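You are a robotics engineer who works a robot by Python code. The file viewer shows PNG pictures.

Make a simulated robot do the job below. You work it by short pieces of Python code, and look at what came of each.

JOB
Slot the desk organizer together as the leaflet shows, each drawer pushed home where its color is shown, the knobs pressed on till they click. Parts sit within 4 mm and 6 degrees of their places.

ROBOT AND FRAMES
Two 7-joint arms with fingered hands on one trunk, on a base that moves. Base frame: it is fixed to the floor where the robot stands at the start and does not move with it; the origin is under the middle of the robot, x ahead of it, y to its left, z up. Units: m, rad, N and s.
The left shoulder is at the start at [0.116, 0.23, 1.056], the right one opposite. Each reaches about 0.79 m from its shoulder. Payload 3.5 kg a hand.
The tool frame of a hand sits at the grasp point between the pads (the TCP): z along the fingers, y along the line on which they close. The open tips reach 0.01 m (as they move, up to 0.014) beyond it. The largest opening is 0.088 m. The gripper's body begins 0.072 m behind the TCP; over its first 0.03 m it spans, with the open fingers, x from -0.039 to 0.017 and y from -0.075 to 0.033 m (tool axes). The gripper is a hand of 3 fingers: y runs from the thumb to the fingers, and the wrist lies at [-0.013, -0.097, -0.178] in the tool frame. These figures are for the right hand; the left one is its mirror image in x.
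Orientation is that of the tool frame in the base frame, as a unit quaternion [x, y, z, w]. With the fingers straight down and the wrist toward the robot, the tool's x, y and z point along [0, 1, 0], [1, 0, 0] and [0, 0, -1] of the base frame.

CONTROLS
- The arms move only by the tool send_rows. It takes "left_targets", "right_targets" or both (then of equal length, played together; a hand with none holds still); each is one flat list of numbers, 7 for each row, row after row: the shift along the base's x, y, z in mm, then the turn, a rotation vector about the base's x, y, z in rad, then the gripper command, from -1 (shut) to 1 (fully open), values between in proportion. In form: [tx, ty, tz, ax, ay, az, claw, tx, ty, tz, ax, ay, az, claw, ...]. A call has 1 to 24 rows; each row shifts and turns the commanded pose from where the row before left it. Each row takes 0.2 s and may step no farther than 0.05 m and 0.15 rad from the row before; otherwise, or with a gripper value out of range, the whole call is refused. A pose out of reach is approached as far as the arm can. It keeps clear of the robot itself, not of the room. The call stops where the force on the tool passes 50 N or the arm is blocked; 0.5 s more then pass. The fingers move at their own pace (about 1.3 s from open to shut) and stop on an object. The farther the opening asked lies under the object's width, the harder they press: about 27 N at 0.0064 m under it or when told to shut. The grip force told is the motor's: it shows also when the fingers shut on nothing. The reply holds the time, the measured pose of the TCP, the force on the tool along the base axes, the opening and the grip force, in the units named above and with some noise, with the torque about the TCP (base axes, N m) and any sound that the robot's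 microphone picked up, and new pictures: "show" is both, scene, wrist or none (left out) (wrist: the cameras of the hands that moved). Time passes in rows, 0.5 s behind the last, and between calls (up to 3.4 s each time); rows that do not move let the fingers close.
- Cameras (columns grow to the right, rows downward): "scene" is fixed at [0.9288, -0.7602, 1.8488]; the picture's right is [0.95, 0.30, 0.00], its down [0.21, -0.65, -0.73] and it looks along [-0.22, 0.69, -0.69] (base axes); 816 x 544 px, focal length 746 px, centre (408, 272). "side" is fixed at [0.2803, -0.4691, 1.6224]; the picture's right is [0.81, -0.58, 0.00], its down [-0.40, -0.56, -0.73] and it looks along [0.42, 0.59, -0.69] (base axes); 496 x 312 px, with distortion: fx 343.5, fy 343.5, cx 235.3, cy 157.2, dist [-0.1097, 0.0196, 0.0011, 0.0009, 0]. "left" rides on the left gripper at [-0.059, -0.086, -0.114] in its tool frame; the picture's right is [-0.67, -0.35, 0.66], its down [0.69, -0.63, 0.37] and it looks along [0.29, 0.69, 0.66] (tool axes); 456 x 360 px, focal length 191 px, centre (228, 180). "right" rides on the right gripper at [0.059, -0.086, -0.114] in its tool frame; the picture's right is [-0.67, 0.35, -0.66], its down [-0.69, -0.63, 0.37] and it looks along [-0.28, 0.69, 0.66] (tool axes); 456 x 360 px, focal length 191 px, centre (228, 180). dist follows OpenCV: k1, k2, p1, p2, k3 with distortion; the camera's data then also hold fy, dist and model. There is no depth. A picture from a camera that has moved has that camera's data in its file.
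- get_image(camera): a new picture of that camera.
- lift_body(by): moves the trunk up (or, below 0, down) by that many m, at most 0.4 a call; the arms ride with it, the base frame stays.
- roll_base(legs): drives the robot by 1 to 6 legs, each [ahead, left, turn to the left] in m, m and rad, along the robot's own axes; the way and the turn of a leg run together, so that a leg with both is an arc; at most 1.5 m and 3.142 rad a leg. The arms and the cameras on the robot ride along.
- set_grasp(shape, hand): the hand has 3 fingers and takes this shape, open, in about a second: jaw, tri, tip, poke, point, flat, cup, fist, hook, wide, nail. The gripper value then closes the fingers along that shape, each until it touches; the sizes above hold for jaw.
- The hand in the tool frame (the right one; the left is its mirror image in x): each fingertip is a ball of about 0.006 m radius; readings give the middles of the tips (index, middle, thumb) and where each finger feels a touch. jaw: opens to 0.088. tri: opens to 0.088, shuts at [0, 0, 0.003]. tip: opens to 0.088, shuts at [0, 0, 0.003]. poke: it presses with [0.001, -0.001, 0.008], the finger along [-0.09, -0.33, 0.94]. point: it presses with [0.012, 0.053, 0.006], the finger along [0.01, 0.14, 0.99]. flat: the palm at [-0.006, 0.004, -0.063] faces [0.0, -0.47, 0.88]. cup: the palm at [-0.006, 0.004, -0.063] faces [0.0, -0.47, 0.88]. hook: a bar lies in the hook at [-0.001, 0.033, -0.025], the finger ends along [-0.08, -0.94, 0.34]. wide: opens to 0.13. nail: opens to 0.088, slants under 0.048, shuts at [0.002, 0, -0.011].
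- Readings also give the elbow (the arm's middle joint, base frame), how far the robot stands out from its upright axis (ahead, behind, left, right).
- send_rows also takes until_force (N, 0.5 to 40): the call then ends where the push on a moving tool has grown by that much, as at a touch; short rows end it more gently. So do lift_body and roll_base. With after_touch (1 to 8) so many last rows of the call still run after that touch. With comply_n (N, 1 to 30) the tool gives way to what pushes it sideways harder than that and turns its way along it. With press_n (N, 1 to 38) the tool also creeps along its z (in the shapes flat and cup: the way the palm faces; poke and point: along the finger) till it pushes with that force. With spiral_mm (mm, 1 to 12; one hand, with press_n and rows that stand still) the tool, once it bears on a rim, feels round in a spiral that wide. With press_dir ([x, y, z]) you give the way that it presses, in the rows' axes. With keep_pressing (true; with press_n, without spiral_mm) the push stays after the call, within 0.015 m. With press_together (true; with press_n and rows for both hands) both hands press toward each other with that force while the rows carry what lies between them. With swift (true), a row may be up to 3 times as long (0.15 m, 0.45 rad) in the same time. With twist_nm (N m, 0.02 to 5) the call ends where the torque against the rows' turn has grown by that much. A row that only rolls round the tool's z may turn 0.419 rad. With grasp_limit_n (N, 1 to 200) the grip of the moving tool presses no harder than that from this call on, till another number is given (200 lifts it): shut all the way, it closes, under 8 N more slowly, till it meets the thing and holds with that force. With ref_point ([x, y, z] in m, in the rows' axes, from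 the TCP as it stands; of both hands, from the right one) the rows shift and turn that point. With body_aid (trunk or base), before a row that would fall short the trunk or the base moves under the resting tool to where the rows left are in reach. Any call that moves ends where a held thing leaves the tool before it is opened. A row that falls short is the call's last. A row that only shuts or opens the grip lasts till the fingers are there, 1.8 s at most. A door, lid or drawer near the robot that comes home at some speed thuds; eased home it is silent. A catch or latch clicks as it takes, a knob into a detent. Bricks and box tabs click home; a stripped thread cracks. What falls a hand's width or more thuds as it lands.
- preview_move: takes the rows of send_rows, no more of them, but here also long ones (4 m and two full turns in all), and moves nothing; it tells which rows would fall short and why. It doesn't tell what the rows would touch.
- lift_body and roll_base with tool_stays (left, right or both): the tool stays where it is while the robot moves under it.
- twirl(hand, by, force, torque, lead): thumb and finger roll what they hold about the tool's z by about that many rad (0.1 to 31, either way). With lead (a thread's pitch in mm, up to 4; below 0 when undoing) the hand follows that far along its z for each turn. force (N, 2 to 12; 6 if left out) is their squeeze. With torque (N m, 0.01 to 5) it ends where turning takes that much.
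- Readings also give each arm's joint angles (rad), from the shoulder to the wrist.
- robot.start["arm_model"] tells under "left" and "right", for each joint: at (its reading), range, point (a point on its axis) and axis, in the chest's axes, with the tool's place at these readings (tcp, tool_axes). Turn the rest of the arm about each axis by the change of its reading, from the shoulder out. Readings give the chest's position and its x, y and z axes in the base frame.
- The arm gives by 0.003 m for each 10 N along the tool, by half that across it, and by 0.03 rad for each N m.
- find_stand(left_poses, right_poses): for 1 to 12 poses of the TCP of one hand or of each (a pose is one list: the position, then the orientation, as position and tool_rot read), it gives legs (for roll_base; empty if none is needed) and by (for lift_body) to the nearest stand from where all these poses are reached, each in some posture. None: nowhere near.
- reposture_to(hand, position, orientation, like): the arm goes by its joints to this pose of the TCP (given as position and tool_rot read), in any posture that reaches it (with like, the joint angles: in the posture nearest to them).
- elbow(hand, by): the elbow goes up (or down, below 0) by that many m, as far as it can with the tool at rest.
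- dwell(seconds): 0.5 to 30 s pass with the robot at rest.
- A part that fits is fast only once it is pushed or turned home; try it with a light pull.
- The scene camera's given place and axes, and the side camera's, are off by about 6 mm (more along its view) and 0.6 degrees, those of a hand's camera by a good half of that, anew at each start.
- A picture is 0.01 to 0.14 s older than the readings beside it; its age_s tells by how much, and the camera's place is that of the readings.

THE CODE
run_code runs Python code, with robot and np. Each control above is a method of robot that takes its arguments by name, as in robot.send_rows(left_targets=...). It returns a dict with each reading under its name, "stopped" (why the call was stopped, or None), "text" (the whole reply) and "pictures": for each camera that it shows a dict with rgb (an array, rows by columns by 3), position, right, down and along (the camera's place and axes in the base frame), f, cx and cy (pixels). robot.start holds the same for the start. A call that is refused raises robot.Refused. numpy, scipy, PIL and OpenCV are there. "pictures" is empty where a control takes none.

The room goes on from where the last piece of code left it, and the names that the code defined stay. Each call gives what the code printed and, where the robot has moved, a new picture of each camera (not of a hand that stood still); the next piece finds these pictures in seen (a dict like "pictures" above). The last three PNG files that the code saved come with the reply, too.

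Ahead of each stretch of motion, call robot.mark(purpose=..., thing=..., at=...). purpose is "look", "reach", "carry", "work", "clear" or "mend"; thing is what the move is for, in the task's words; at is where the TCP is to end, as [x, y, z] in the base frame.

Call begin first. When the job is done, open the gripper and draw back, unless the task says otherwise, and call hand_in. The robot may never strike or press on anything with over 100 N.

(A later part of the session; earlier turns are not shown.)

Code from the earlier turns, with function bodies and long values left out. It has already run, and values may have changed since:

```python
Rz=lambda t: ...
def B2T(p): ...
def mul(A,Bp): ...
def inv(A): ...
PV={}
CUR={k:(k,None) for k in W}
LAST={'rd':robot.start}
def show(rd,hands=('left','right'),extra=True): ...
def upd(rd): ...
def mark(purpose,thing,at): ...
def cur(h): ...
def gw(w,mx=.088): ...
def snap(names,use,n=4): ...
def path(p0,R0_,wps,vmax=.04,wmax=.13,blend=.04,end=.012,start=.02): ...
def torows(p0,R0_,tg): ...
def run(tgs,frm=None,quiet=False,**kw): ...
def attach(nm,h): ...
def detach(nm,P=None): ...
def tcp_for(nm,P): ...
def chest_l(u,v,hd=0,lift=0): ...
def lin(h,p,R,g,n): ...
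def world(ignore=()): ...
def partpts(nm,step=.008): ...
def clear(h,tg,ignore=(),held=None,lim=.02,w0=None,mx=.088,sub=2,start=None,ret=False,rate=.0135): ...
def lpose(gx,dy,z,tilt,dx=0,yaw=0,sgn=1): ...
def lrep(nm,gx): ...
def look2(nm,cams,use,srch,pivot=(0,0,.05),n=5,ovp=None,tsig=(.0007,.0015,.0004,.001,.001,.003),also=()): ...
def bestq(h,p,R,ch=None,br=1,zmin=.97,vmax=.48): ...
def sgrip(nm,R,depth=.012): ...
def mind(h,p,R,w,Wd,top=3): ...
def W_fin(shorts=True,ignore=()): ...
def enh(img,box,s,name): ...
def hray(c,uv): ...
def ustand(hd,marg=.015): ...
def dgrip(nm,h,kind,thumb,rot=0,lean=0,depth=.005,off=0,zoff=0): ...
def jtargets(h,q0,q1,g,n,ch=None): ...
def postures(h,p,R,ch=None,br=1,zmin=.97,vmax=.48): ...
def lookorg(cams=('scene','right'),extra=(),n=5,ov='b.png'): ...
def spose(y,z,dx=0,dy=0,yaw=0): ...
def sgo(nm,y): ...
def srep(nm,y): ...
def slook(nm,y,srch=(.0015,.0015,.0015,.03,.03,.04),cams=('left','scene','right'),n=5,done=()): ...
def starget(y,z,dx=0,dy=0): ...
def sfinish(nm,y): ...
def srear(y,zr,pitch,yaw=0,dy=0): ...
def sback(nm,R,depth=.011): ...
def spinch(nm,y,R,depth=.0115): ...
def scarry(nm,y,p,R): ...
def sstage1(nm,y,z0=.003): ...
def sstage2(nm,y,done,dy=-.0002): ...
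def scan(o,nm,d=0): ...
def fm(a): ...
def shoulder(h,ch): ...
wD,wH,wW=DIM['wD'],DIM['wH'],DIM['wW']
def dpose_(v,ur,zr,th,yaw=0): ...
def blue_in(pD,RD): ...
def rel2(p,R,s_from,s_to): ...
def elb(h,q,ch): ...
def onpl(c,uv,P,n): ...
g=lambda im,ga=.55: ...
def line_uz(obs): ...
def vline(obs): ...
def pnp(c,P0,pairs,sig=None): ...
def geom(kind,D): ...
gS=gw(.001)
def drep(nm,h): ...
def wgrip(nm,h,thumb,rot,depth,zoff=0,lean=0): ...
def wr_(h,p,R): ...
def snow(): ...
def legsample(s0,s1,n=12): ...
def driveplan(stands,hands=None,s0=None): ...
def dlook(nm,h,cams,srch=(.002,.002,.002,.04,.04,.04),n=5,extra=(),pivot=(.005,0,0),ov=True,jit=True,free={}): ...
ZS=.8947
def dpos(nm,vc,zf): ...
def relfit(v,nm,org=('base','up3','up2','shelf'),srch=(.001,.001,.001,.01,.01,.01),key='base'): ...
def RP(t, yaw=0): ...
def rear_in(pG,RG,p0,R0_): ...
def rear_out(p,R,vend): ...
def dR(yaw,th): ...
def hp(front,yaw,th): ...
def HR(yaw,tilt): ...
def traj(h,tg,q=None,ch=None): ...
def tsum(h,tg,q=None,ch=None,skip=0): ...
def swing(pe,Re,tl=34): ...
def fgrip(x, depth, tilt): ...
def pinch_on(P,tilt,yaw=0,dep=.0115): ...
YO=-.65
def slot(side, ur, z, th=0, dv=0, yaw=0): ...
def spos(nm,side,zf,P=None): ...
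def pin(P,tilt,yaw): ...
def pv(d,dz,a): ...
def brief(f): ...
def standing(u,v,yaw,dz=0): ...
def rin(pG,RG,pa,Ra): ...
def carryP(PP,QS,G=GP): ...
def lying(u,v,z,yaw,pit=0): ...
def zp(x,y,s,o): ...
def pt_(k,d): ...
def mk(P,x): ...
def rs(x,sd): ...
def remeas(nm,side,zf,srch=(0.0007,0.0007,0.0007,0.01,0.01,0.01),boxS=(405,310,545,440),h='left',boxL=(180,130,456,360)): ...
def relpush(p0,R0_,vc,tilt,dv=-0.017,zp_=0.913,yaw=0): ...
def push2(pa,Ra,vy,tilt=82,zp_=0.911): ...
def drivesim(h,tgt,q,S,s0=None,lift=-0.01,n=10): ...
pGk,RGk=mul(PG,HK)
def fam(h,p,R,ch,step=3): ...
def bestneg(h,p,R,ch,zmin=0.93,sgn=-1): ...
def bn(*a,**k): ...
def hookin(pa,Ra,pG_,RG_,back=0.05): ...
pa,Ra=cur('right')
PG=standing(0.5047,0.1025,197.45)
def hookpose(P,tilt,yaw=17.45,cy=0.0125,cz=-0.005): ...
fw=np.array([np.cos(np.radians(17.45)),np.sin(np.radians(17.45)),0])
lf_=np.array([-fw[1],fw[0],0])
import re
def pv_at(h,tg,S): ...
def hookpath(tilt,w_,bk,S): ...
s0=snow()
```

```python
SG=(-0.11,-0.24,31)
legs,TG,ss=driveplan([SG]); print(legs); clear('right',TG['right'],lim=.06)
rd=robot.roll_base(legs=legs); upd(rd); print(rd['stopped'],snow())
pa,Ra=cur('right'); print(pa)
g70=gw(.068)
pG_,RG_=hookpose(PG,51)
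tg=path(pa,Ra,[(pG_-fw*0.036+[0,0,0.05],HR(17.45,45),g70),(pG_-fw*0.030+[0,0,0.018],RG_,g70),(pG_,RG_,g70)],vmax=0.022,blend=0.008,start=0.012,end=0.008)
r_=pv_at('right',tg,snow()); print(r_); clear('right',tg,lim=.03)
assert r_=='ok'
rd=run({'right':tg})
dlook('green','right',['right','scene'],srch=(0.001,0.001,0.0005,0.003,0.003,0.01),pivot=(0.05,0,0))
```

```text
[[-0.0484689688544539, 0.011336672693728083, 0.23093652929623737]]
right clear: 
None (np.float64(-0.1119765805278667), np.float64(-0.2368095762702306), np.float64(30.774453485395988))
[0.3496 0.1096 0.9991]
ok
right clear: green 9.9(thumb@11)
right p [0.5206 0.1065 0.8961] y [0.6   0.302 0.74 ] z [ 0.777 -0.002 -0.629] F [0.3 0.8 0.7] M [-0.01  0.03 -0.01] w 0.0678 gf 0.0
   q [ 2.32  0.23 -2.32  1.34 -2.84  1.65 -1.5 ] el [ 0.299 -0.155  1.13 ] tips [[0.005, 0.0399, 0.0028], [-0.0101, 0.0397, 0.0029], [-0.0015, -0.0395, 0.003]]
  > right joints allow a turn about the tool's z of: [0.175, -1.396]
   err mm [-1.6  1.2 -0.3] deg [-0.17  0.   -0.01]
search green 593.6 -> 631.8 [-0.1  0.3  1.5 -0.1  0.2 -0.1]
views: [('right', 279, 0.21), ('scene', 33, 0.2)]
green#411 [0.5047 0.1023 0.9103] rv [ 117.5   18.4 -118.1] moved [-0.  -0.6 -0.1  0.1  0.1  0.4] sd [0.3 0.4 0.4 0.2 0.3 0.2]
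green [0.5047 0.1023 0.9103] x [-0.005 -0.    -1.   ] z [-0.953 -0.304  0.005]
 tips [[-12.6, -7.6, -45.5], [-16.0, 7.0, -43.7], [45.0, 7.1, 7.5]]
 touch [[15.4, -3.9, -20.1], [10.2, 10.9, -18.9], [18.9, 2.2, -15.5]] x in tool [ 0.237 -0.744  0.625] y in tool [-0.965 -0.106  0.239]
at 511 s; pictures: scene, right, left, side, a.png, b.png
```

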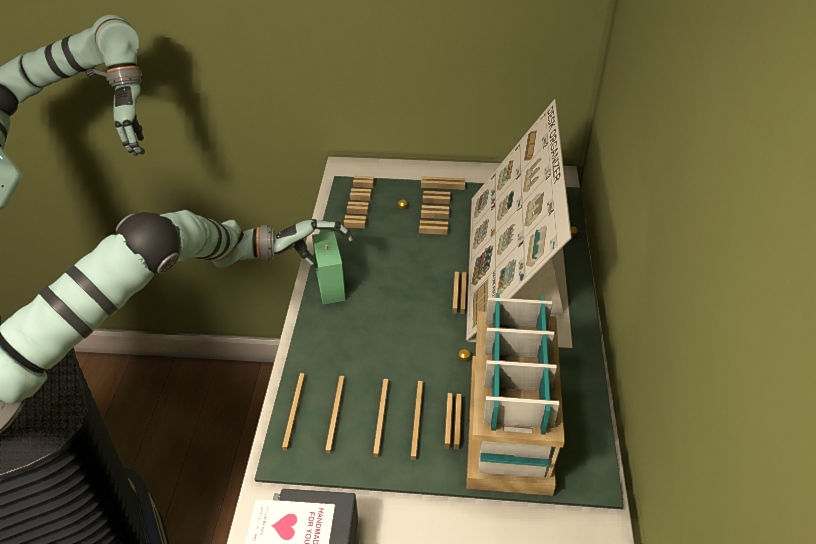

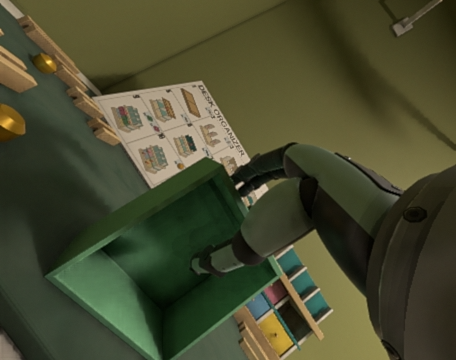

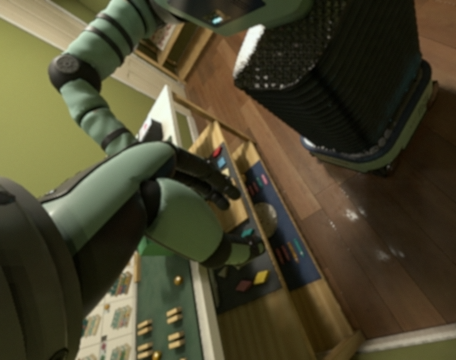

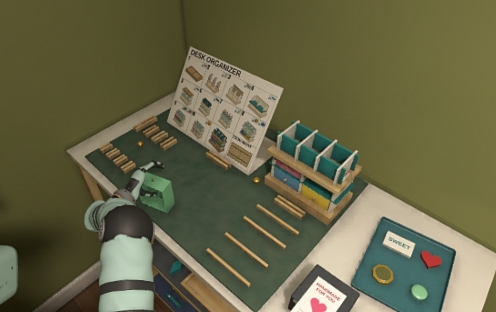

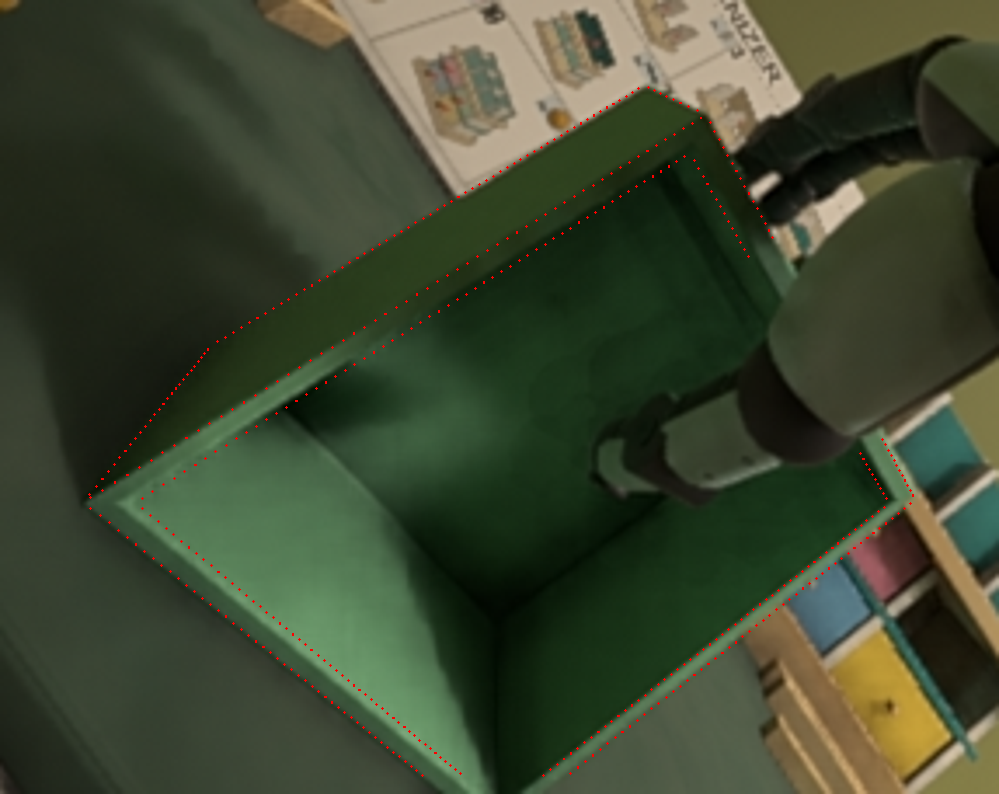

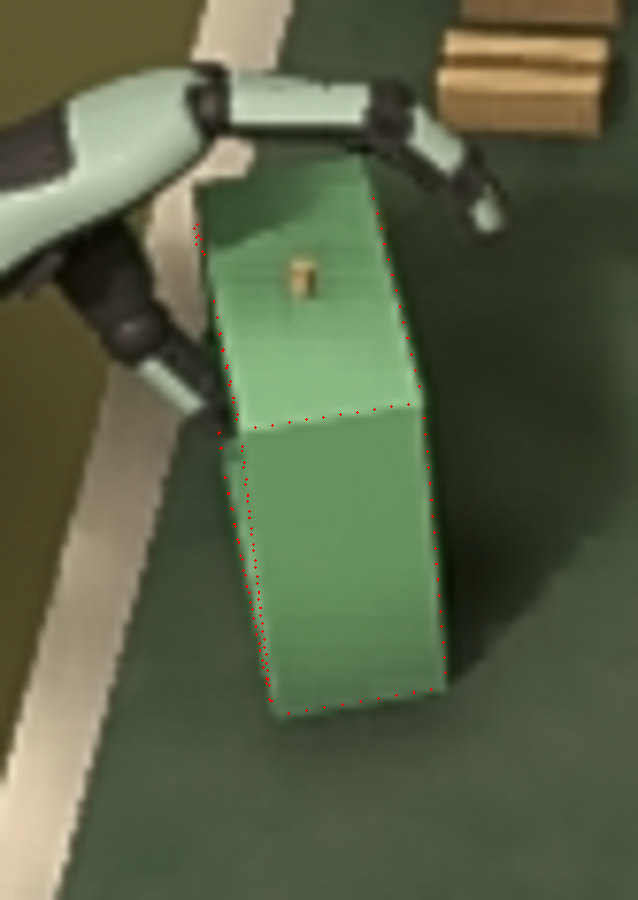

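```python
PG=standing(0.5047,0.1024,197.6,0.0005); detach('green',PG)
def hookpose(P,tilt,yaw=17.6,cy=0.0125,cz=-0.005):
    R=Rz(np.radians(yaw))@HR(0,tilt); corner=P[0]+P[1]@np.array([0,0,-wH/2])
    return corner-R@np.array([0.0,cy,cz]),R
pa,Ra=cur('right')
for tilt in (51,48,45,42,38):
    pG_,RG_=hookpose(PG,tilt)
    tg=lin('right',pG_,RG_,gw(.05),3)
    print(tilt,pv_at('right',tg,snow()),tsum('right',tg)[0]); clear('right',tg,lim=.03)
```

```text
51 ok margin 0.05 (q5@0) min|q6| 1.46 maxstep 0.18 err 0.1 elz 1.14 end [2.4, 0.2, -2.5, 1.4, -2.8, 1.5, -1.0]
right clear: green 6.0(thumb@2)
48 ok margin 0.05 (q5@0) min|q6| 1.44 maxstep 0.16 err 0.2 elz 1.14 end [2.4, 0.2, -2.4, 1.4, -2.8, 1.4, -1.0]
right clear: green 4.8(thumb@2)
45 ok margin 0.05 (q5@0) min|q6| 1.42 maxstep 0.13 err 0.2 elz 1.14 end [2.4, 0.3, -2.4, 1.4, -2.8, 1.4, -1.1]
right clear: green 3.9(thumb@2)
42 ok margin 0.05 (q5@0) min|q6| 1.42 maxstep 0.09 err 0.1 elz 1.14 end [2.3, 0.4, -2.3, 1.4, -2.8, 1.4, -1.2]
right clear: green 2.6(thumb@2)
38 ok margin 0.05 (q5@0) min|q6| 1.41 maxstep 0.07 err 0.2 elz 1.14 end [2.3, 0.4, -2.2, 1.4, -2.8, 1.4, -1.3]
right clear: green 1.5(thumb@2)
at 511 s; pictures: scene, side
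```

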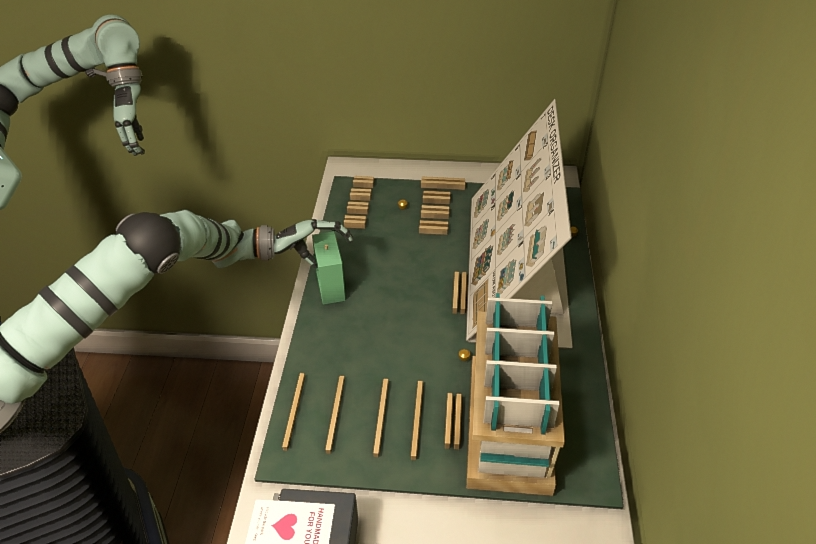

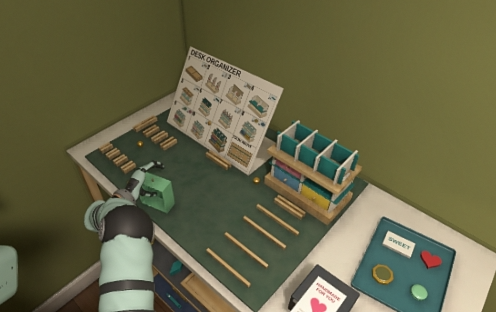

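```python
pG_,RG_=hookpose(PG,51)
tg=lin('right',pG_,RG_,gw(.05),3)+[(pG_,RG_,gw(.05)),(pG_,RG_,gS),(pG_,RG_,gS),(pG_,RG_,gS),(pG_,RG_,gS)]
rd=run({'right':tg},grasp_limit_n=7)
print(rd['right_touch'])
attach('green','right')
dlook('green','right',['right','scene'],srch=(0.002,0.002,0.002,0.03,0.03,0.03),pivot=(0.0,0,-0.02))
```

```text
right p [0.5238 0.1078 0.897 ] y [0.599 0.191 0.777] z [ 0.742  0.231 -0.629] F [0.  0.1 1.2] M [-0.01  0.02  0.01] w 0.0079 gf 7.1
   q [ 2.39  0.22 -2.46  1.45 -2.86  1.51 -1.04] el [ 0.291 -0.155  1.151] tips [[0.0054, 0.0086, 0.0034], [-0.0085, 0.0059, 0.0028], [-0.0003, -0.0117, 0.0019]]
  > left_mean force: [0.12, 0.01, 0.06]
  > right_mean force: [-0.07, 0.06, 0.28]
  > right_touch: [[0.0056, 0.0117, -0.0067], [-0.009, 0.0027, -0.0001], [0.0, -0.0088, 0.0047]]
  > right joints allow a turn about the tool's z of: [0.175, 0.0]
   err mm [ 1.9 -0.1  0.5] deg [-0.15 -0.08 -0.16]
[[0.0056, 0.0117, -0.0067], [-0.009, 0.0027, -0.0001], [0.0, -0.0088, 0.0047]]
search green 510.0 -> 604.7 [-0.8  0.8 -3.7 -2.8 -0.3  0.4]
views: [('right', 274, 0.28), ('scene', 27, 0.11)]
green#414 [-0.0002 -0.0029 -0.026 ] rv [ 103.3 -102.6   39.3] moved [-0.1 -0.   0.3 -0.   0.2 -0.1] sd [0.4 0.4 0.4 0.3 0.2 0.2]
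green [0.5028 0.1011 0.9111] x [ 0.046  0.018 -0.999] z [-0.953 -0.297 -0.049]
 tips [[11.1, -5.6, -29.6], [12.6, 8.3, -27.4], [25.2, 0.2, -14.9]]
 touch [[2.0, -5.8, -24.1], [13.1, 8.9, -23.1], [24.9, -0.1, -19.0]] x in tool [ 0.006 -0.746  0.666] y in tool [-1.    -0.006  0.002]
at 515 s; pictures: scene, right, side, a.png, b.png
```

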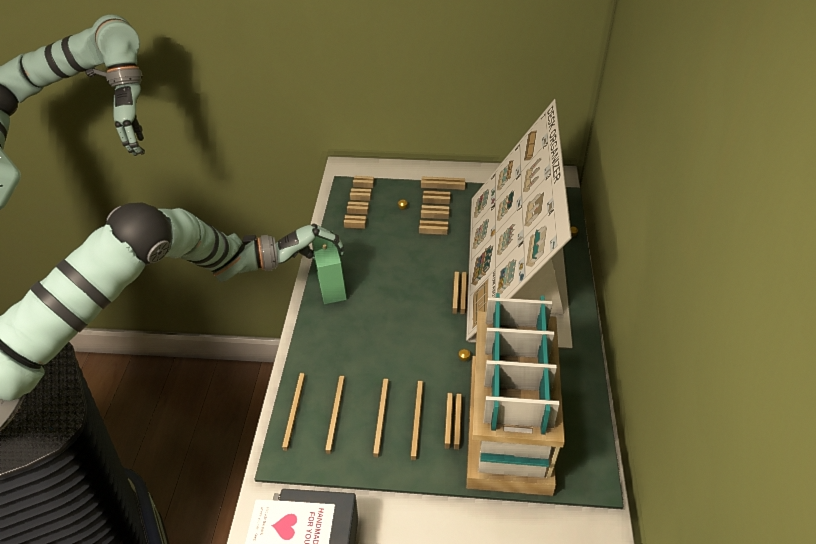

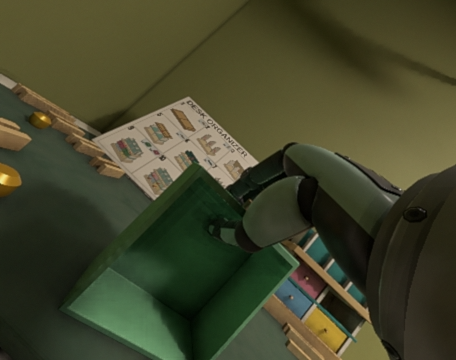

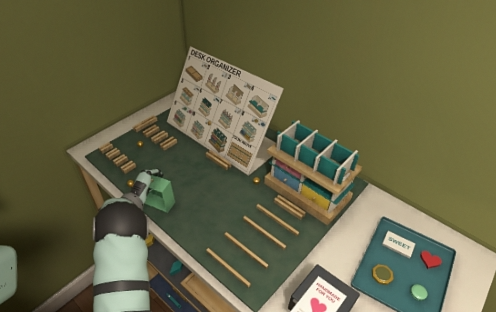

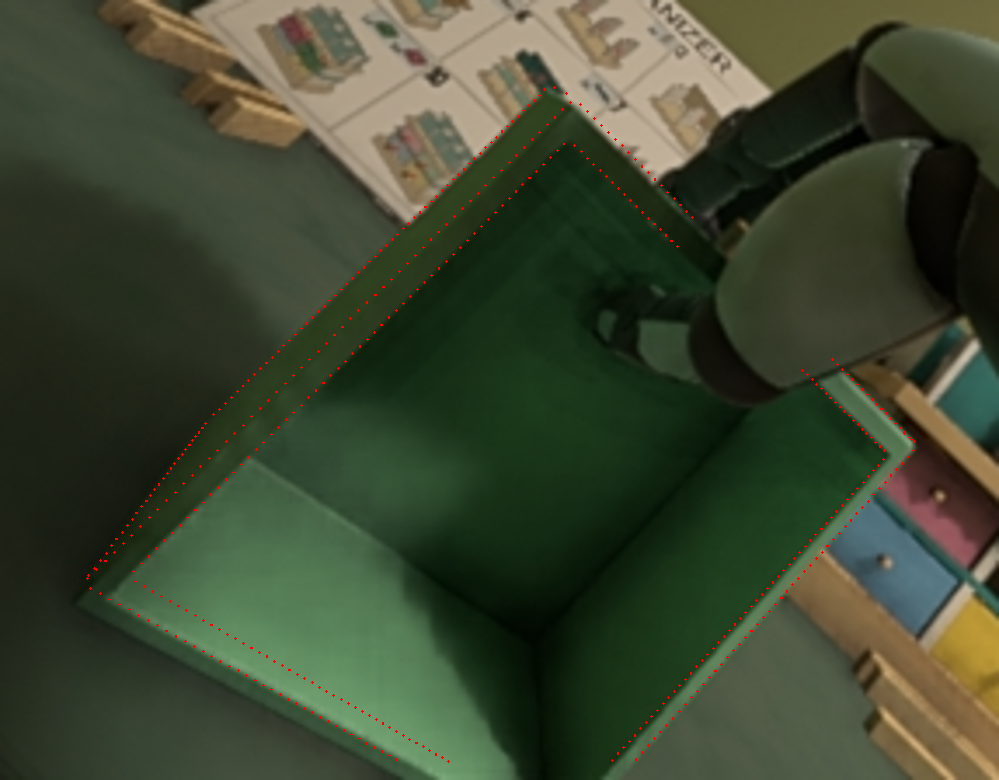

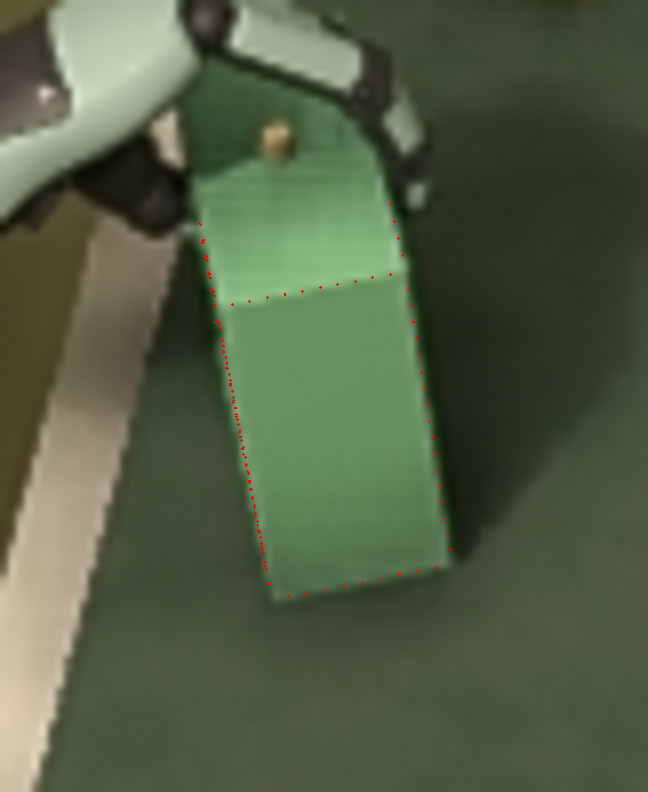

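```python
keyG=CUR['green'][0]; Gg=inv(PV[keyG])
SI=(0.05,-0.15,10); chI=chest_l(*SI,-0.01)
Pmid=slot(-1,0.69,ZS+0.02)
pM,RM=rel2(*mul(Pmid,Gg),SI,snow()); print(pM)
pa,Ra=cur('right'); Z21=Rz(np.radians(21))
wps=[(pa+[0,0,0.02],Rz(np.radians(17.6))@HR(0,47),gS),(np.array([0.52,0.085,0.965]),Z21@HR(-12,30),gS),(np.array([0.50,0.01,0.975]),Z21@HR(-65,15),gS),(np.array([0.465,-0.08,0.96]),Z21@HR(-125,20),gS),(pM,RM,gS)]
tgL=path(pa,Ra,wps,vmax=0.03,wmax=0.13,blend=0.02,start=0.008,end=0.015)
print(len(tgL)); clear('right',tgL,ignore=('green',),held='green',lim=.04); s_,q_=tsum('right',tgL); print(s_)
print(pv_at('right',tgL[:24],snow()))
tgI=[mul(slot(-1,u,ZS+0.001),Gg)+(gS,) for u in np.arange(0.70,0.856,0.01)]
print(tsum('right',tgI,q=q_,ch=chI)[0]); clear('right',tgI,ignore=('green',),start=tgI[0][:2],lim=.03)
legs,TG,ss=driveplan([SI]); print(legs)
clear('right',[rel2(pM,RM,snow(),s)+(gS,) for s in ss],ignore=('green',),held='green',start=(pM,RM),lim=.06)
clear('left',TG['left'],lim=.08); print(TG['left'][-1][0],rel2(B2T(LAST['rd']['left_elbow']),np.eye(3),snow(),SI)[0])
```

```text
[ 0.4438 -0.1358  0.9155]
29
right clear: table* 5.6(held@0)
margin 0.05 (q5@0) min|q6| 1.27 maxstep 0.17 err 0.2 elz 1.15 end [2.3, 1.2, -1.9, 2.0, -1.7, 1.5, 0.8]
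ok
margin 0.57 (q4@0) min|q6| 1.47 maxstep 0.07 err 0.2 elz 1.14 end [2.2, 0.9, -1.9, 1.2, -1.6, 1.6, 0.3]
right clear: top 17.0(thumb@15), shelf 22.5(thumb@15), yellow 27.9(thumb@15)
[[0.18298764794847597, 0.02513586021679326, -0.3625826136225717]]
right clear: 
left clear: 
[0.4328 0.2615 1.0004] [0.1686 0.3908 1.0802]
at 515 s; pictures: scene, side
```

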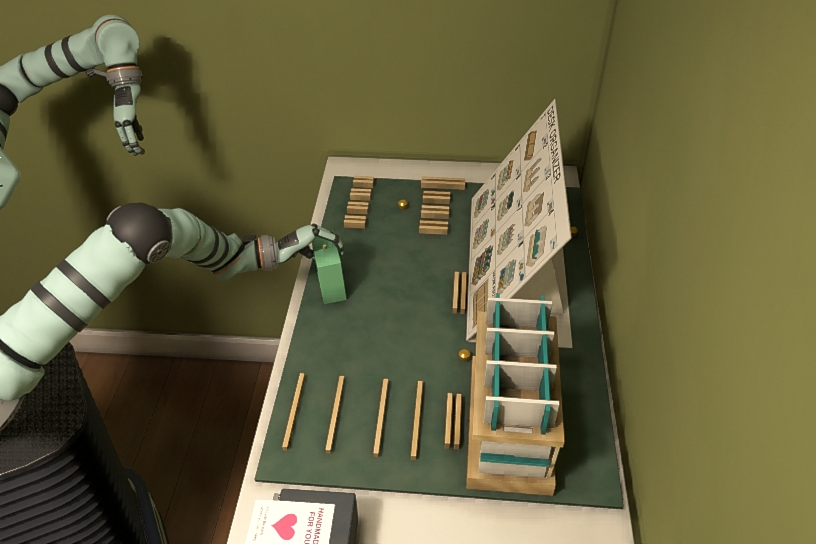

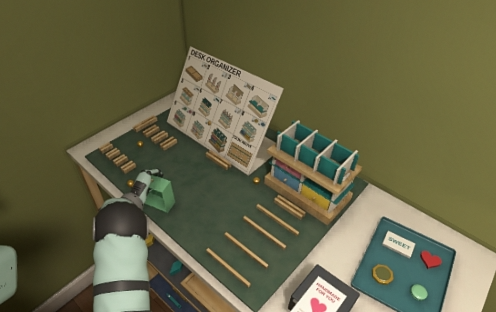

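```python
def RK(roll,tilt=90,yaw=YO):
    # tool z toward the drawers, thumb up turned by roll to the left (+v)
    return Rz(np.radians(yaw))@HR(180+roll,tilt)
print(RK(55))
pegs={'blue':np.array([0.79,-0.1496,0.8635]),'yellow':np.array([0.79,-0.254,0.8635]),'pink':np.array([0.79,-0.1486,0.9168]),'green':np.array([0.79,-0.254,0.9168])}
for st in [(0.05,-0.15,10),(0.08,-0.15,0),(0.11,-0.15,0),(0.11,-0.22,0),(0.10,-0.12,-10),(0.08,-0.2,-10),(0.10,-0.08,0)]:
    ch=chest_l(*st,-0.01)
    print(st,'ins',bn('right',*tgI[7][:2],ch),'push',bn('right',np.array([0.73,-0.27,0.911]),RP(79),ch),'k3',bn('left',np.array([0.49,0.224,0.82]),HR(270,0),ch),'k2',bn('left',np.array([0.624,0.36,0.82]),HR(270,0),ch),bn('left',np.array([0.624,0.36,0.82]),HR(310,0),ch))
    print('     press',[bn('left',pegs[n],RK(55),ch,zmin=0.88) for n in pegs],bn('left',pegs['blue']-[0.06,0,0],RK(55),ch,zmin=0.88),'steady',bn('right',np.array([0.82,-0.235,1.02]),HR(180,50),ch),bn('right',np.array([0.82,-0.235,1.02]),HR(0,20),ch),bn('right',np.array([0.82,-0.235,1.02]),HR(120,45),ch))
```

```text
[[-0.0065 -0.0093  0.9999]
 [-0.5735 -0.8191 -0.0113]
 [ 0.8192 -0.5736 -0.    ]]
(0.05, -0.15, 10) ins 0.89(-1.8,1.7,0.6) push 0.44(-2.4,1.2,1.3) k3 0.83(-1.8,1.9,1.3) k2   --  0.83(-2.0,1.7,1.5)
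     press ['0.03(-2.8,0.6,1.6)', '0.06(-2.8,0.4,2.3)', '0.14(-2.7,0.6,1.8)', '0.25(-2.6,0.4,2.5)']   --  steady 0.60(-1.6,1.8,-0.0) 0.62(-2.2,1.0,-2.1) 0.93(-1.7,1.5,1.0)
(0.08, -0.15, 0) ins 0.92(-1.9,1.7,0.6) push 0.50(-2.4,1.1,1.4) k3 0.60(-1.0,1.2,1.2) k2 0.67(-1.8,2.2,0.5) 1.17(-1.7,1.6,1.6)
     press ['  -- ', '  -- ', '  -- ', '  -- ']   --  steady 0.25(-2.3,2.0,-0.3) 0.60(-2.3,1.1,-2.2) 0.84(-1.6,1.4,1.0)
(0.11, -0.15, 0) ins 0.82(-2.0,1.8,0.6) push 0.46(-2.4,1.2,1.4) k3 0.50(-1.1,1.2,1.2) k2 0.91(-1.4,1.9,0.6) 1.12(-1.7,1.6,1.6)
     press ['  -- ', '  -- ', '  -- ', '  -- ']   --  steady 0.78(-2.1,2.0,0.1) 0.56(-2.3,1.1,-2.1) 1.03(-1.8,1.4,1.1)
(0.11, -0.22, 0) ins 0.90(-2.0,1.8,0.7) push 0.52(-2.3,1.2,1.5) k3 0.58(-0.9,1.3,0.9) k2   --  0.95(-1.9,1.8,1.3)
     press ['  -- ', '  -- ', '  -- ', '  -- ']   --  steady 0.43(-2.2,2.0,-0.1) 0.57(-2.3,1.2,-2.1) 0.95(-1.9,1.5,1.2)
(0.1, -0.12, -10) ins 0.88(-2.0,1.8,0.5) push 0.56(-2.3,1.1,1.3) k3 0.37(-0.9,1.0,1.1) k2 0.91(-1.3,1.8,0.7) 0.57(-0.6,1.0,1.4)
     press ['  -- ', '  -- ', '  -- ', '  -- ']   --  steady   --  0.64(-2.1,1.0,-2.2) 0.60(-1.5,1.5,0.8)
(0.08, -0.2, -10) ins 0.84(-2.0,1.8,0.4) push 0.64(-2.2,1.1,1.3) k3 0.41(-0.7,1.2,0.8) k2   --  0.77(-0.7,1.3,1.2)
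     press ['  -- ', '  -- ', '  -- ', '  -- ']   --  steady   --  0.65(-2.1,1.0,-2.3)   -- 
(0.1, -0.08, 0) ins 0.78(-2.1,1.9,0.5) push 0.45(-2.4,1.1,1.3) k3   --  k2 1.09(-1.5,1.8,1.0) 0.93(-1.8,1.5,1.9)
     press ['  -- ', '  -- ', '  -- ', '  -- ']   --  steady 0.77(-2.1,2.0,-0.0) 0.58(-2.3,1.0,-2.2) 1.04(-1.8,1.5,1.0)
at 515 s; pictures: none, as the robot has not moved
```

```python
import time as _t; t0=_t.time()
def bm(*a,**k):
    b=bestneg(*a,**k); return -1 if b[1] is None else b[0]
for lf in (-0.01,-0.10):
  for st in [(0.025,-0.36,-24),(0.05,-0.42,-10),(0.08,-0.42,0),(0.08,-0.30,-20),(0.1,-0.2,-30),(0.12,-0.3,0)]:
    ch=chest_l(*st,lf)
    print(lf,st,' | '.join('r%d '%r+' '.join('%.2f'%bm('left',pegs[n],RK(r),ch,zmin=0.88) for n in ('blue','yellow','pink')) for r in (-55,0,55)))
print(_t.time()-t0)
```

```text
-0.01 (0.025, -0.36, -24) r-55 -1.00 0.05 -1.00 | r0 -1.00 0.05 0.18 | r55 -1.00 0.11 -1.00
-0.01 (0.05, -0.42, -10) r-55 -1.00 0.07 -1.00 | r0 0.08 0.08 0.26 | r55 0.84 0.29 0.80
-0.01 (0.08, -0.42, 0) r-55 -1.00 0.11 -1.00 | r0 0.09 0.13 0.27 | r55 0.82 0.23 0.80
-0.01 (0.08, -0.3, -20) r-55 -1.00 0.10 -1.00 | r0 -1.00 0.08 0.08 | r55 0.06 -1.00 0.27
-0.01 (0.1, -0.2, -30) r-55 -1.00 0.17 -1.00 | r0 -1.00 0.14 -1.00 | r55 -1.00 -1.00 -1.00
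-0.01 (0.12, -0.3, 0) r-55 0.13 0.23 0.18 | r0 0.06 0.27 0.23 | r55 -1.00 -1.00 0.13
-0.1 (0.025, -0.36, -24) r-55 -1.00 -1.00 -1.00 | r0 0.37 0.23 0.46 | r55 0.36 -1.00 0.38
-0.1 (0.05, -0.42, -10) r-55 -1.00 0.09 -1.00 | r0 0.35 0.30 0.47 | r55 0.59 0.34 0.56
-0.1 (0.08, -0.42, 0) r-55 -1.00 0.20 0.10 | r0 0.37 0.34 0.47 | r55 0.58 0.26 0.60
-0.1 (0.08, -0.3, -20) r-55 -1.00 0.14 -1.00 | r0 0.15 0.21 0.28 | r55 0.17 -1.00 0.27
-0.1 (0.1, -0.2, -30) r-55 -1.00 0.15 -1.00 | r0 0.05 0.19 0.16 | r55 -1.00 -1.00 0.08
-0.1 (0.12, -0.3, 0) r-55 0.21 0.30 0.14 | r0 0.29 0.34 0.37 | r55 0.12 -1.00 0.31
0.9402022361755371
at 515 s; pictures: none, as the robot has not moved
```

```python
for lf in (-0.01,):
  for st in [(0.08,0.08,0),(0.12,0.08,0),(0.10,0.12,0),(0.12,0.12,-10),(0.10,0.05,10),(0.10,0.10,10),(0.12,0.16,0),(0.14,0.16,-10),(0.08,0.02,0)]:
    ch=chest_l(*st,lf)
    print(lf,st,'ins %.2f %.2f push %.2f %.2f'%(bm('right',*tgI[7][:2],ch),bm('right',*tgI[-1][:2],ch),bm('right',np.array([0.73,-0.27,0.911]),RP(79),ch),bm('right',np.array([0.8,-0.27,0.911]),RP(79),ch)),
      '| k1 %.2f'%bm('right',np.array([0.773,-0.064,0.82]),HR(15,0),ch),'k3',' '.join('%.2f'%bm('right',np.array([0.49,0.224,0.82]),HR(y,0),ch) for y in (150,120,90)),'k2',' '.join('%.2f'%bm('right',np.array([0.624,0.36,0.82]),HR(y,0),ch) for y in (120,90,60)))
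    print('      ',' | '.join('r%d '%r+' '.join('%.2f'%bm('right',pegs[n],RK(r),ch,zmin=0.88) for n in pegs)+' pre %.2f'%bm('right',pegs['yellow']-[0.05,0,0],RK(r),ch,zmin=0.88) for r in (-40,-55,-70)))
```

```text
-0.01 (0.08, 0.08, 0) ins 0.90 0.99 push 0.60 0.76 | k1 0.54 k3 0.71 0.86 0.16 k2 -1.00 -1.00 0.18
       r-40 0.29 0.88 0.39 0.85 pre 0.66 | r-55 0.49 0.94 0.53 0.89 pre 0.72 | r-70 0.76 1.00 0.71 0.93 pre 0.77
-0.01 (0.12, 0.08, 0) ins 0.71 0.93 push 0.44 0.68 | k1 0.69 k3 0.74 0.78 0.24 k2 -1.00 0.37 0.18
       r-40 0.19 0.70 0.29 0.67 pre 0.51 | r-55 0.32 0.76 0.41 0.71 pre 0.56 | r-70 0.45 0.82 0.57 0.76 pre 0.62
-0.01 (0.1, 0.12, 0) ins 0.85 0.99 push 0.57 0.79 | k1 0.55 k3 0.85 0.73 0.10 k2 -1.00 0.51 0.16
       r-40 0.40 0.87 0.50 0.83 pre 0.66 | r-55 0.66 0.93 0.68 0.89 pre 0.73 | r-70 0.79 1.00 0.73 0.94 pre 0.79
-0.01 (0.12, 0.12, -10) ins 0.94 0.94 push 0.64 0.85 | k1 0.49 k3 0.62 0.76 0.14 k2 -1.00 0.17 0.16
       r-40 0.39 0.94 0.49 0.90 pre 0.72 | r-55 0.64 1.00 0.67 0.95 pre 0.77 | r-70 -1.00 1.06 0.80 1.00 pre 0.83
-0.01 (0.1, 0.05, 10) ins 0.62 0.98 push 0.36 0.59 | k1 0.66 k3 0.89 0.74 0.45 k2 -1.00 0.55 0.25
       r-40 0.12 0.52 0.22 0.58 pre -1.00 | r-55 0.24 -1.00 0.34 -1.00 pre -1.00 | r-70 0.31 -1.00 0.42 -1.00 pre -1.00
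-0.01 (0.1, 0.1, 10) ins 0.69 0.92 push 0.43 0.71 | k1 0.62 k3 0.82 0.59 0.39 k2 0.57 0.59 0.45
       r-40 0.33 -1.00 0.42 -1.00 pre -1.00 | r-55 0.56 -1.00 0.54 -1.00 pre -1.00 | r-70 -1.00 -1.00 0.57 -1.00 pre -1.00
-0.01 (0.12, 0.16, 0) ins 0.83 0.96 push 0.57 0.84 | k1 0.53 k3 0.77 0.55 0.24 k2 0.53 0.62 0.43
       r-40 0.55 0.88 0.63 0.84 pre -1.00 | r-55 0.72 0.95 0.67 0.90 pre -1.00 | r-70 -1.00 1.03 0.71 0.96 pre -1.00
-0.01 (0.14, 0.16, -10) ins 0.90 0.96 push 0.62 0.90 | k1 0.50 k3 0.76 0.67 0.10 k2 0.10 0.44 0.22
       r-40 0.53 0.93 0.62 0.89 pre 0.72 | r-55 0.78 1.00 0.73 0.95 pre 0.79 | r-70 0.83 1.07 0.77 1.01 pre 0.86
-0.01 (0.08, 0.02, 0) ins 0.86 0.92 push 0.53 0.67 | k1 0.63 k3 0.48 0.67 0.19 k2 -1.00 -1.00 -1.00
       r-40 0.10 0.49 0.21 0.59 pre 0.35 | r-55 0.21 0.78 0.27 0.79 pre 0.59 | r-70 0.15 0.89 0.35 0.83 pre 0.67
at 515 s; pictures: none, as the robot has not moved
```

```python
SI=(0.12,0.13,-3); chI=chest_l(*SI,-0.01)
Pmid=slot(-1,0.735,ZS+0.02)
pM,RM=rel2(*mul(Pmid,Gg),SI,snow()); print(pM)
pa,Ra=cur('right'); Z21=Rz(np.radians(25))
wps=[(pa+[0,0,0.02],Rz(np.radians(17.6))@HR(0,47),gS),(np.array([0.535,0.08,0.965]),Z21@HR(-14,30),gS),(np.array([0.545,-0.02,0.97]),Z21@HR(-65,15),gS),(np.array([0.55,-0.15,0.955]),Z21@HR(-122,22),gS),(pM,RM,gS)]
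tgL=path(pa,Ra,wps,vmax=0.03,wmax=0.135,blend=0.02,start=0.008,end=0.015)
print(len(tgL)); clear('right',tgL,ignore=('green',),held='green',lim=.04); s_,q_=tsum('right',tgL); print(s_)
tgI=[mul(slot(-1,u,ZS+0.001),Gg)+(gS,) for u in np.arange(0.74,0.856,0.01)]
print(tsum('right',tgI,q=q_,ch=chI)[0])
pLp,RLp_=rel2(np.array([0.655,0.22,0.99]),HR(272,0),(0,0,0),snow())
pl0,Rl0=cur('left')
tL_=path(pl0,Rl0,[(pLp,RLp_,gw(.034))],vmax=0.02,start=0.01,end=0.01)
s_,qL_=tsum('left',tL_); print(len(tL_),s_,pLp)
legs,TG,ss=driveplan([SI]); print(legs)
clear('right',[rel2(pM,RM,snow(),s)+(gS,) for s in ss],ignore=('green',),held='green',start=(pM,RM),lim=.08)
clear('left',[rel2(pLp,RLp_,snow(),s)+(gw(.034),) for s in ss],start=(pLp,RLp_),lim=.1)
print([np.round(elb('left',qL_,chest_l(*s,-0.01))[0][1],3) for s in ss]); print(elb('left',qL_,chI))
print(np.round(ss,3))
```

```text
[ 0.542  -0.2605  0.9155]
27
right clear: table* 5.5(held@0)
margin 0.05 (q5@0) min|q6| 1.20 maxstep 0.15 err 0.2 elz 1.15 end [2.4, 1.6, -2.1, 1.8, -1.7, 1.5, 0.1]
margin 0.44 (q3@0) min|q6| 1.45 maxstep 0.06 err 0.0 elz 1.15 end [2.2, 1.2, -2.1, 1.3, -1.5, 1.5, -0.1]
13 margin 0.71 (q6@4) min|q6| 2.12 maxstep 0.13 err 0.1 elz 1.05 end [1.8, 0.9, -0.8, 0.8, -1.9, 2.1, 1.3] [0.3383 0.2873 0.99  ]
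[[0.31772455121361254, 0.30484858404220705, -0.5894754163818345]]
right clear: top* 53.7(held@11), s2* 67.6(held@11), up2* 67.6(held@11), up1* 67.9(held@11), s1* 68.1(held@11), shelf* 70.5(held@11), pink* 73.0(held@11), s3* 75.0(held@11), yellow* 76.4(held@11), riser 78.1(mid@0), blue* 78.3(held@11), rails 79.1(mid@10), longA* 79.7(held@11)
left clear: leaf 66.3(mid@11), lwall 89.6(wrist@6), lstrut 97.5(mid@11)
[np.float64(0.298), np.float64(0.323), np.float64(0.346), np.float64(0.367), np.float64(0.386), np.float64(0.403), np.float64(0.418), np.float64(0.431), np.float64(0.442), np.float64(0.451), np.float64(0.457), np.float64(0.462)]
[array([0.5391, 0.4617, 1.0681]), array([0.8052, 0.411 , 1.1638])]
[[-0.101 -0.202 27.96 ]
 [-0.089 -0.167 25.145]
 [-0.075 -0.133 22.331]
 [-0.059 -0.1   19.516]
 [-0.042 -0.068 16.702]
 [-0.023 -0.036 13.887]
 [-0.003 -0.006 11.073]
 [ 0.019  0.024  8.258]
 [ 0.042  0.052  5.444]
 [ 0.067  0.079  2.629]
 [ 0.093  0.105 -0.185]
 [ 0.12   0.13  -3.   ]]
at 515 s; pictures: none, as the robot has not moved
```

```python
tgL=path(pa,Ra,wps,vmax=0.035,wmax=0.148,blend=0.02,start=0.008,end=0.018)
tL_=path(pl0,Rl0,[(pLp,RLp_,gw(.034))],vmax=0.011,start=0.008,end=0.008)
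print(len(tgL),len(tL_))
mark('carry','green drawer',mul(slot(-1,0.85,ZS+0.001),Gg)[0])
rd=run({'right':tgL,'left':tL_})
print(rd['right_touch'])
dlook('green','right',['right','scene'],srch=(0.0015,0.0015,0.0015,0.03,0.03,0.03),pivot=(0.01,0,-0.02))
```

```text
25 23
right p [ 0.5411 -0.2596  0.9147] y [-0.627 -0.412 -0.661] z [ 0.558  0.355 -0.75 ] F [-0.   0.3 -0.5] M [-0.04  0.01  0.02] w 0.0071 gf 7.0
   q [ 2.38  1.58 -2.05  1.86 -1.7   1.56  0.12] el [ 0.35  -0.523  1.16 ] tips [[0.0054, 0.0086, 0.0034], [-0.0085, 0.0059, 0.0028], [-0.0002, -0.0117, 0.0022]]
left p [0.3398 0.288  0.9899] y [ 0.541 -0.841 -0.003] z [-0.002  0.002 -1.   ] F [-0.1 -1.4  0.7] M [-0.01 -0.04 -0.01] w 0.0331 gf 0.0
   q [ 1.8   0.91 -0.85  0.8  -1.92  2.11  1.29] el [0.042 0.273 1.074] tips [[-0.0048, 0.0225, 0.0027], [0.0096, 0.0222, 0.0023], [-0.0002, -0.0242, 0.0033]]
  > right_touch: [[0.0048, 0.0111, -0.0086], [-0.0089, 0.0031, -0.0001], [-0.0004, -0.0077, 0.0058]]
  > left joints allow a turn about the tool's z of: [0.175, -1.396]
  > right joints allow a turn about the tool's z of: [3.84, -1.745]
   err mm [-0.9  0.9 -0.8] deg [-0.43  0.16 -0.54]
   err mm [ 1.4  0.7 -0.1] deg [ 0.09  0.13 -0.01]
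[[0.0048, 0.0111, -0.0086], [-0.0089, 0.0031, -0.0001], [-0.0004, -0.0077, 0.0058]]
search green 390.1 -> 950.9 [-0.9  1.1  1.5  0.2 -2.5 -4.6]
views: [('right', 314, 0.24), ('scene', 113, 0.42)]
green#415 [-0.0004 -0.002  -0.0239] rv [  98.7 -108.1   39.5] moved [ 0.2 -0.3  0.7  0.3  0.1 -0.1] sd [0.3 0.3 0.4 0.2 0.2 0.2]
green [ 0.5288 -0.2669  0.934 ] x [0.791 0.611 0.   ] z [-0.017  0.021  1.   ]
 tips [[9.6, -6.0, -27.6], [12.3, 7.6, -25.1], [24.4, -1.9, -13.2]]
 touch [[-0.2, -4.8, -20.3], [12.6, 7.9, -21.1], [23.8, -1.6, -18.6]] x in tool [-0.083 -0.748  0.658] y in tool [-0.996  0.076 -0.04 ]
at 521 s; pictures: scene, right, left, side, a.png, b.png
```

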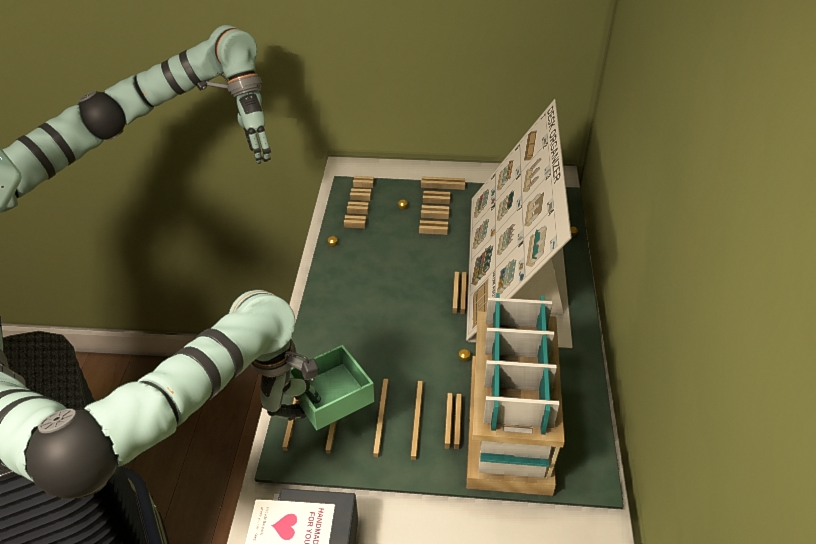

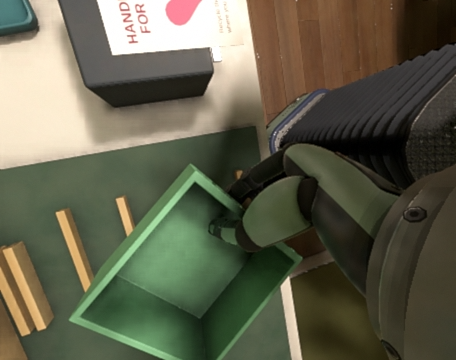

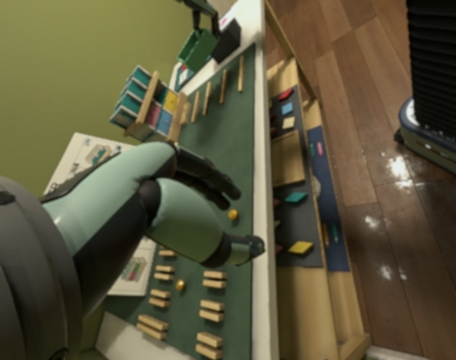

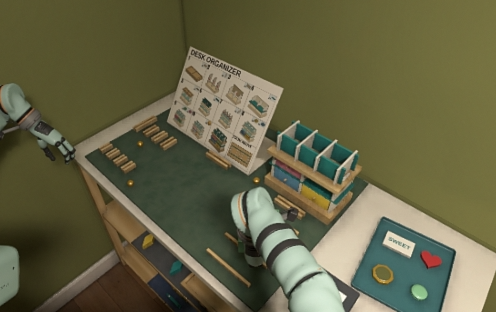

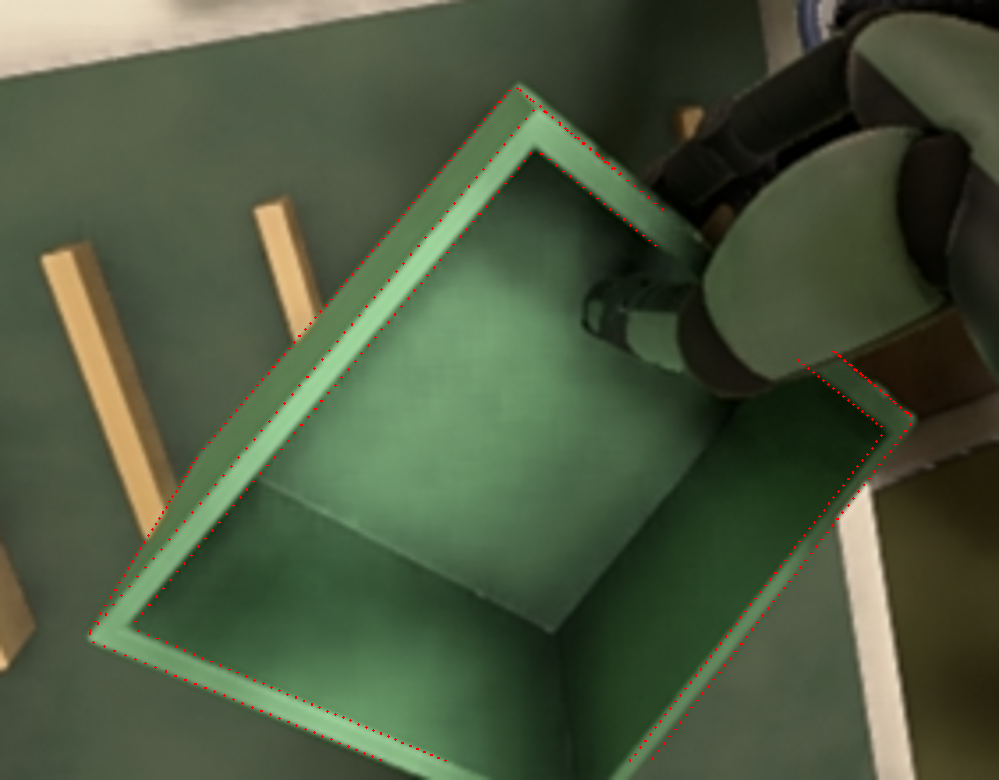

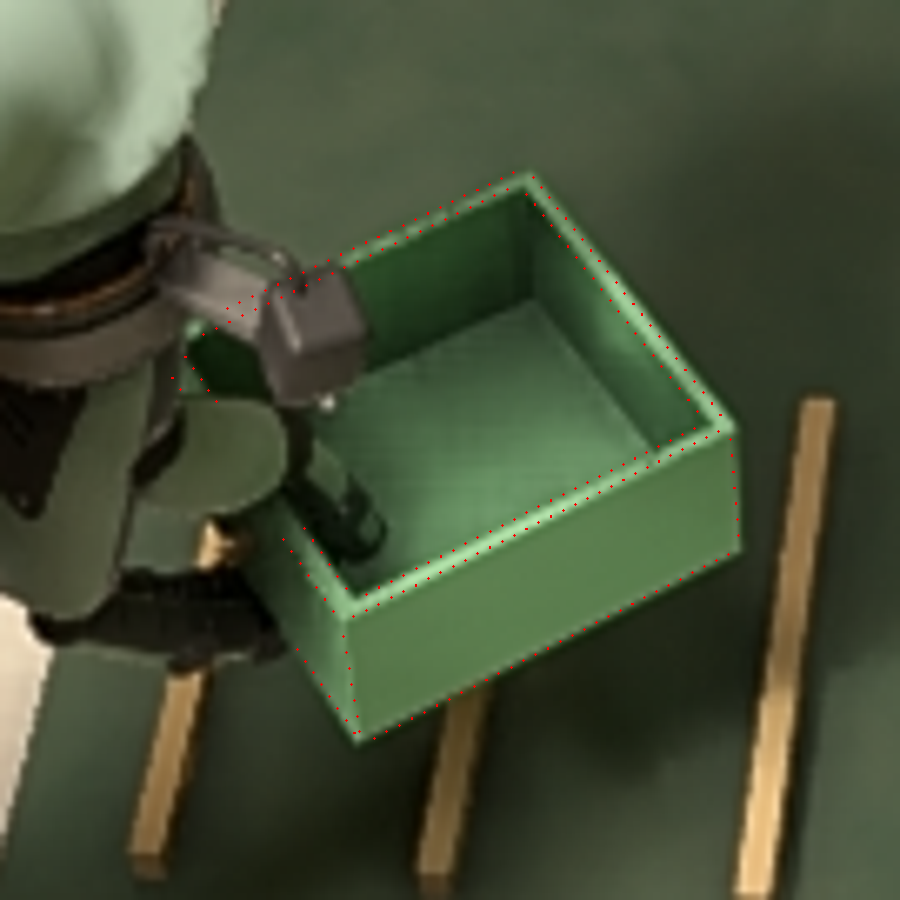

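```python
VK3a=snap(['left','scene'],[],n=6)
legs,TG,ss=driveplan([SI])
clear('right',TG['right'],ignore=('green',),held='green',lim=.06); clear('left',TG['left'],lim=.08)
rd=robot.roll_base(legs=legs); upd(rd); print(rd['stopped'],snow()); show(rd)
assert not rd['stopped']
spos('green',-1,ZS)
tg=path(*cur('right'),[tcp_for('green',slot(-1,0.778,ZS+0.001))+(gS,)],vmax=0.015,start=0.008,end=0.006)
clear('right',tg,ignore=('green',),held='green',lim=.02)
rd=run({'right':tg})
Vi=remeas('green',-1,ZS,h='right',boxL=(0,100,320,360),boxS=(400,355,540,485),srch=(0.001,0.001,0.001,0.015,0.015,0.015))
```

```text
right clear: top* 49.6(held@11)
left clear: leaf 64.9(mid@11)
None (np.float64(0.12101922533042783), np.float64(0.1353175047819872), np.float64(-3.144647986348744))
left p [0.7911 0.3164 0.9898] y [-0.026 -1.    -0.006] z [-0.001  0.006 -1.   ] F [-0.4 -0.1  0.1] M [ 0.04  0.   -0.03] w 0.0331 gf 0.0
   q [ 1.8   0.91 -0.85  0.8  -1.92  2.12  1.29] el [0.534 0.464 1.074] tips [[-0.0048, 0.0225, 0.0027], [0.0096, 0.0222, 0.0023], [-0.0002, -0.0242, 0.0033]]
right p [ 0.6511 -0.2513  0.9144] y [-0.747  0.01  -0.664] z [ 0.664 -0.02  -0.747] F [-0.8  0.5  0. ] M [0.03 0.   0.01] w 0.0071 gf 6.8
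   q [ 2.38  1.58 -2.05  1.86 -1.71  1.56  0.12] el [ 0.345 -0.361  1.159] tips [[0.0054, 0.0086, 0.0034], [-0.0085, 0.0059, 0.0028], [-0.0002, -0.0117, 0.0022]]
  > right_touch: [[0.0053, 0.0107, -0.008], [-0.0093, 0.0037, -0.0001], [0.0005, -0.0073, 0.005]]
green rear in -66.6 dv 9.0 dz 17.3 | front in -164.5 dv 1.8 dz 16.8 | roll -1.6 pitch -0.3 yaw 4.2
right clear: top* 10.9(held@4)
right p [ 0.6905 -0.2552  0.8998] y [-0.747  0.085 -0.66 ] z [ 0.659 -0.044 -0.751] F [ 1.2 -0.6 -1. ] M [-0.04  0.01  0.04] w 0.0071 gf 6.7
   q [ 2.27  1.46 -2.02  1.67 -1.62  1.5   0.13] el [ 0.379 -0.342  1.157] tips [[0.0054, 0.0086, 0.0034], [-0.0085, 0.0059, 0.0028], [-0.0002, -0.0117, 0.0022]]
  > right_touch: [[0.0056, 0.0112, -0.0085], [-0.0089, 0.0032, 0.0002], [0.0003, -0.0079, 0.0046]]
  > right joints allow a turn about the tool's z of: [2.094, -1.745]
   err mm [-1.8 -0.5  1.3] deg [ 0.14 -0.08  0.08]
search green 610.7 -> 979.5 [-1.3 -1.5 -0.5 -0.6  0.1  0.2]
views: [('right', 446, 0.19), ('scene', 414, 0.25)]
green#416 [-0.0007 -0.0022 -0.0243] rv [  98.5 -107.9   39.6] moved [ 1.   1.2  0.2  0.4  0.  -0.3] sd [0.2 0.2 0.4 0.2 0.1 0.2]
green rear in -26.9 dv -0.2 dz 2.5 | front in -125.1 dv -0.3 dz 2.8 | roll 0.0 pitch 0.2 yaw 0.0
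[array([-0.4, -0.8,  0.3, -2.9,  0.3, -1. ]), None]
at 526 s; pictures: scene, right, left, side, a.png, b.png
```

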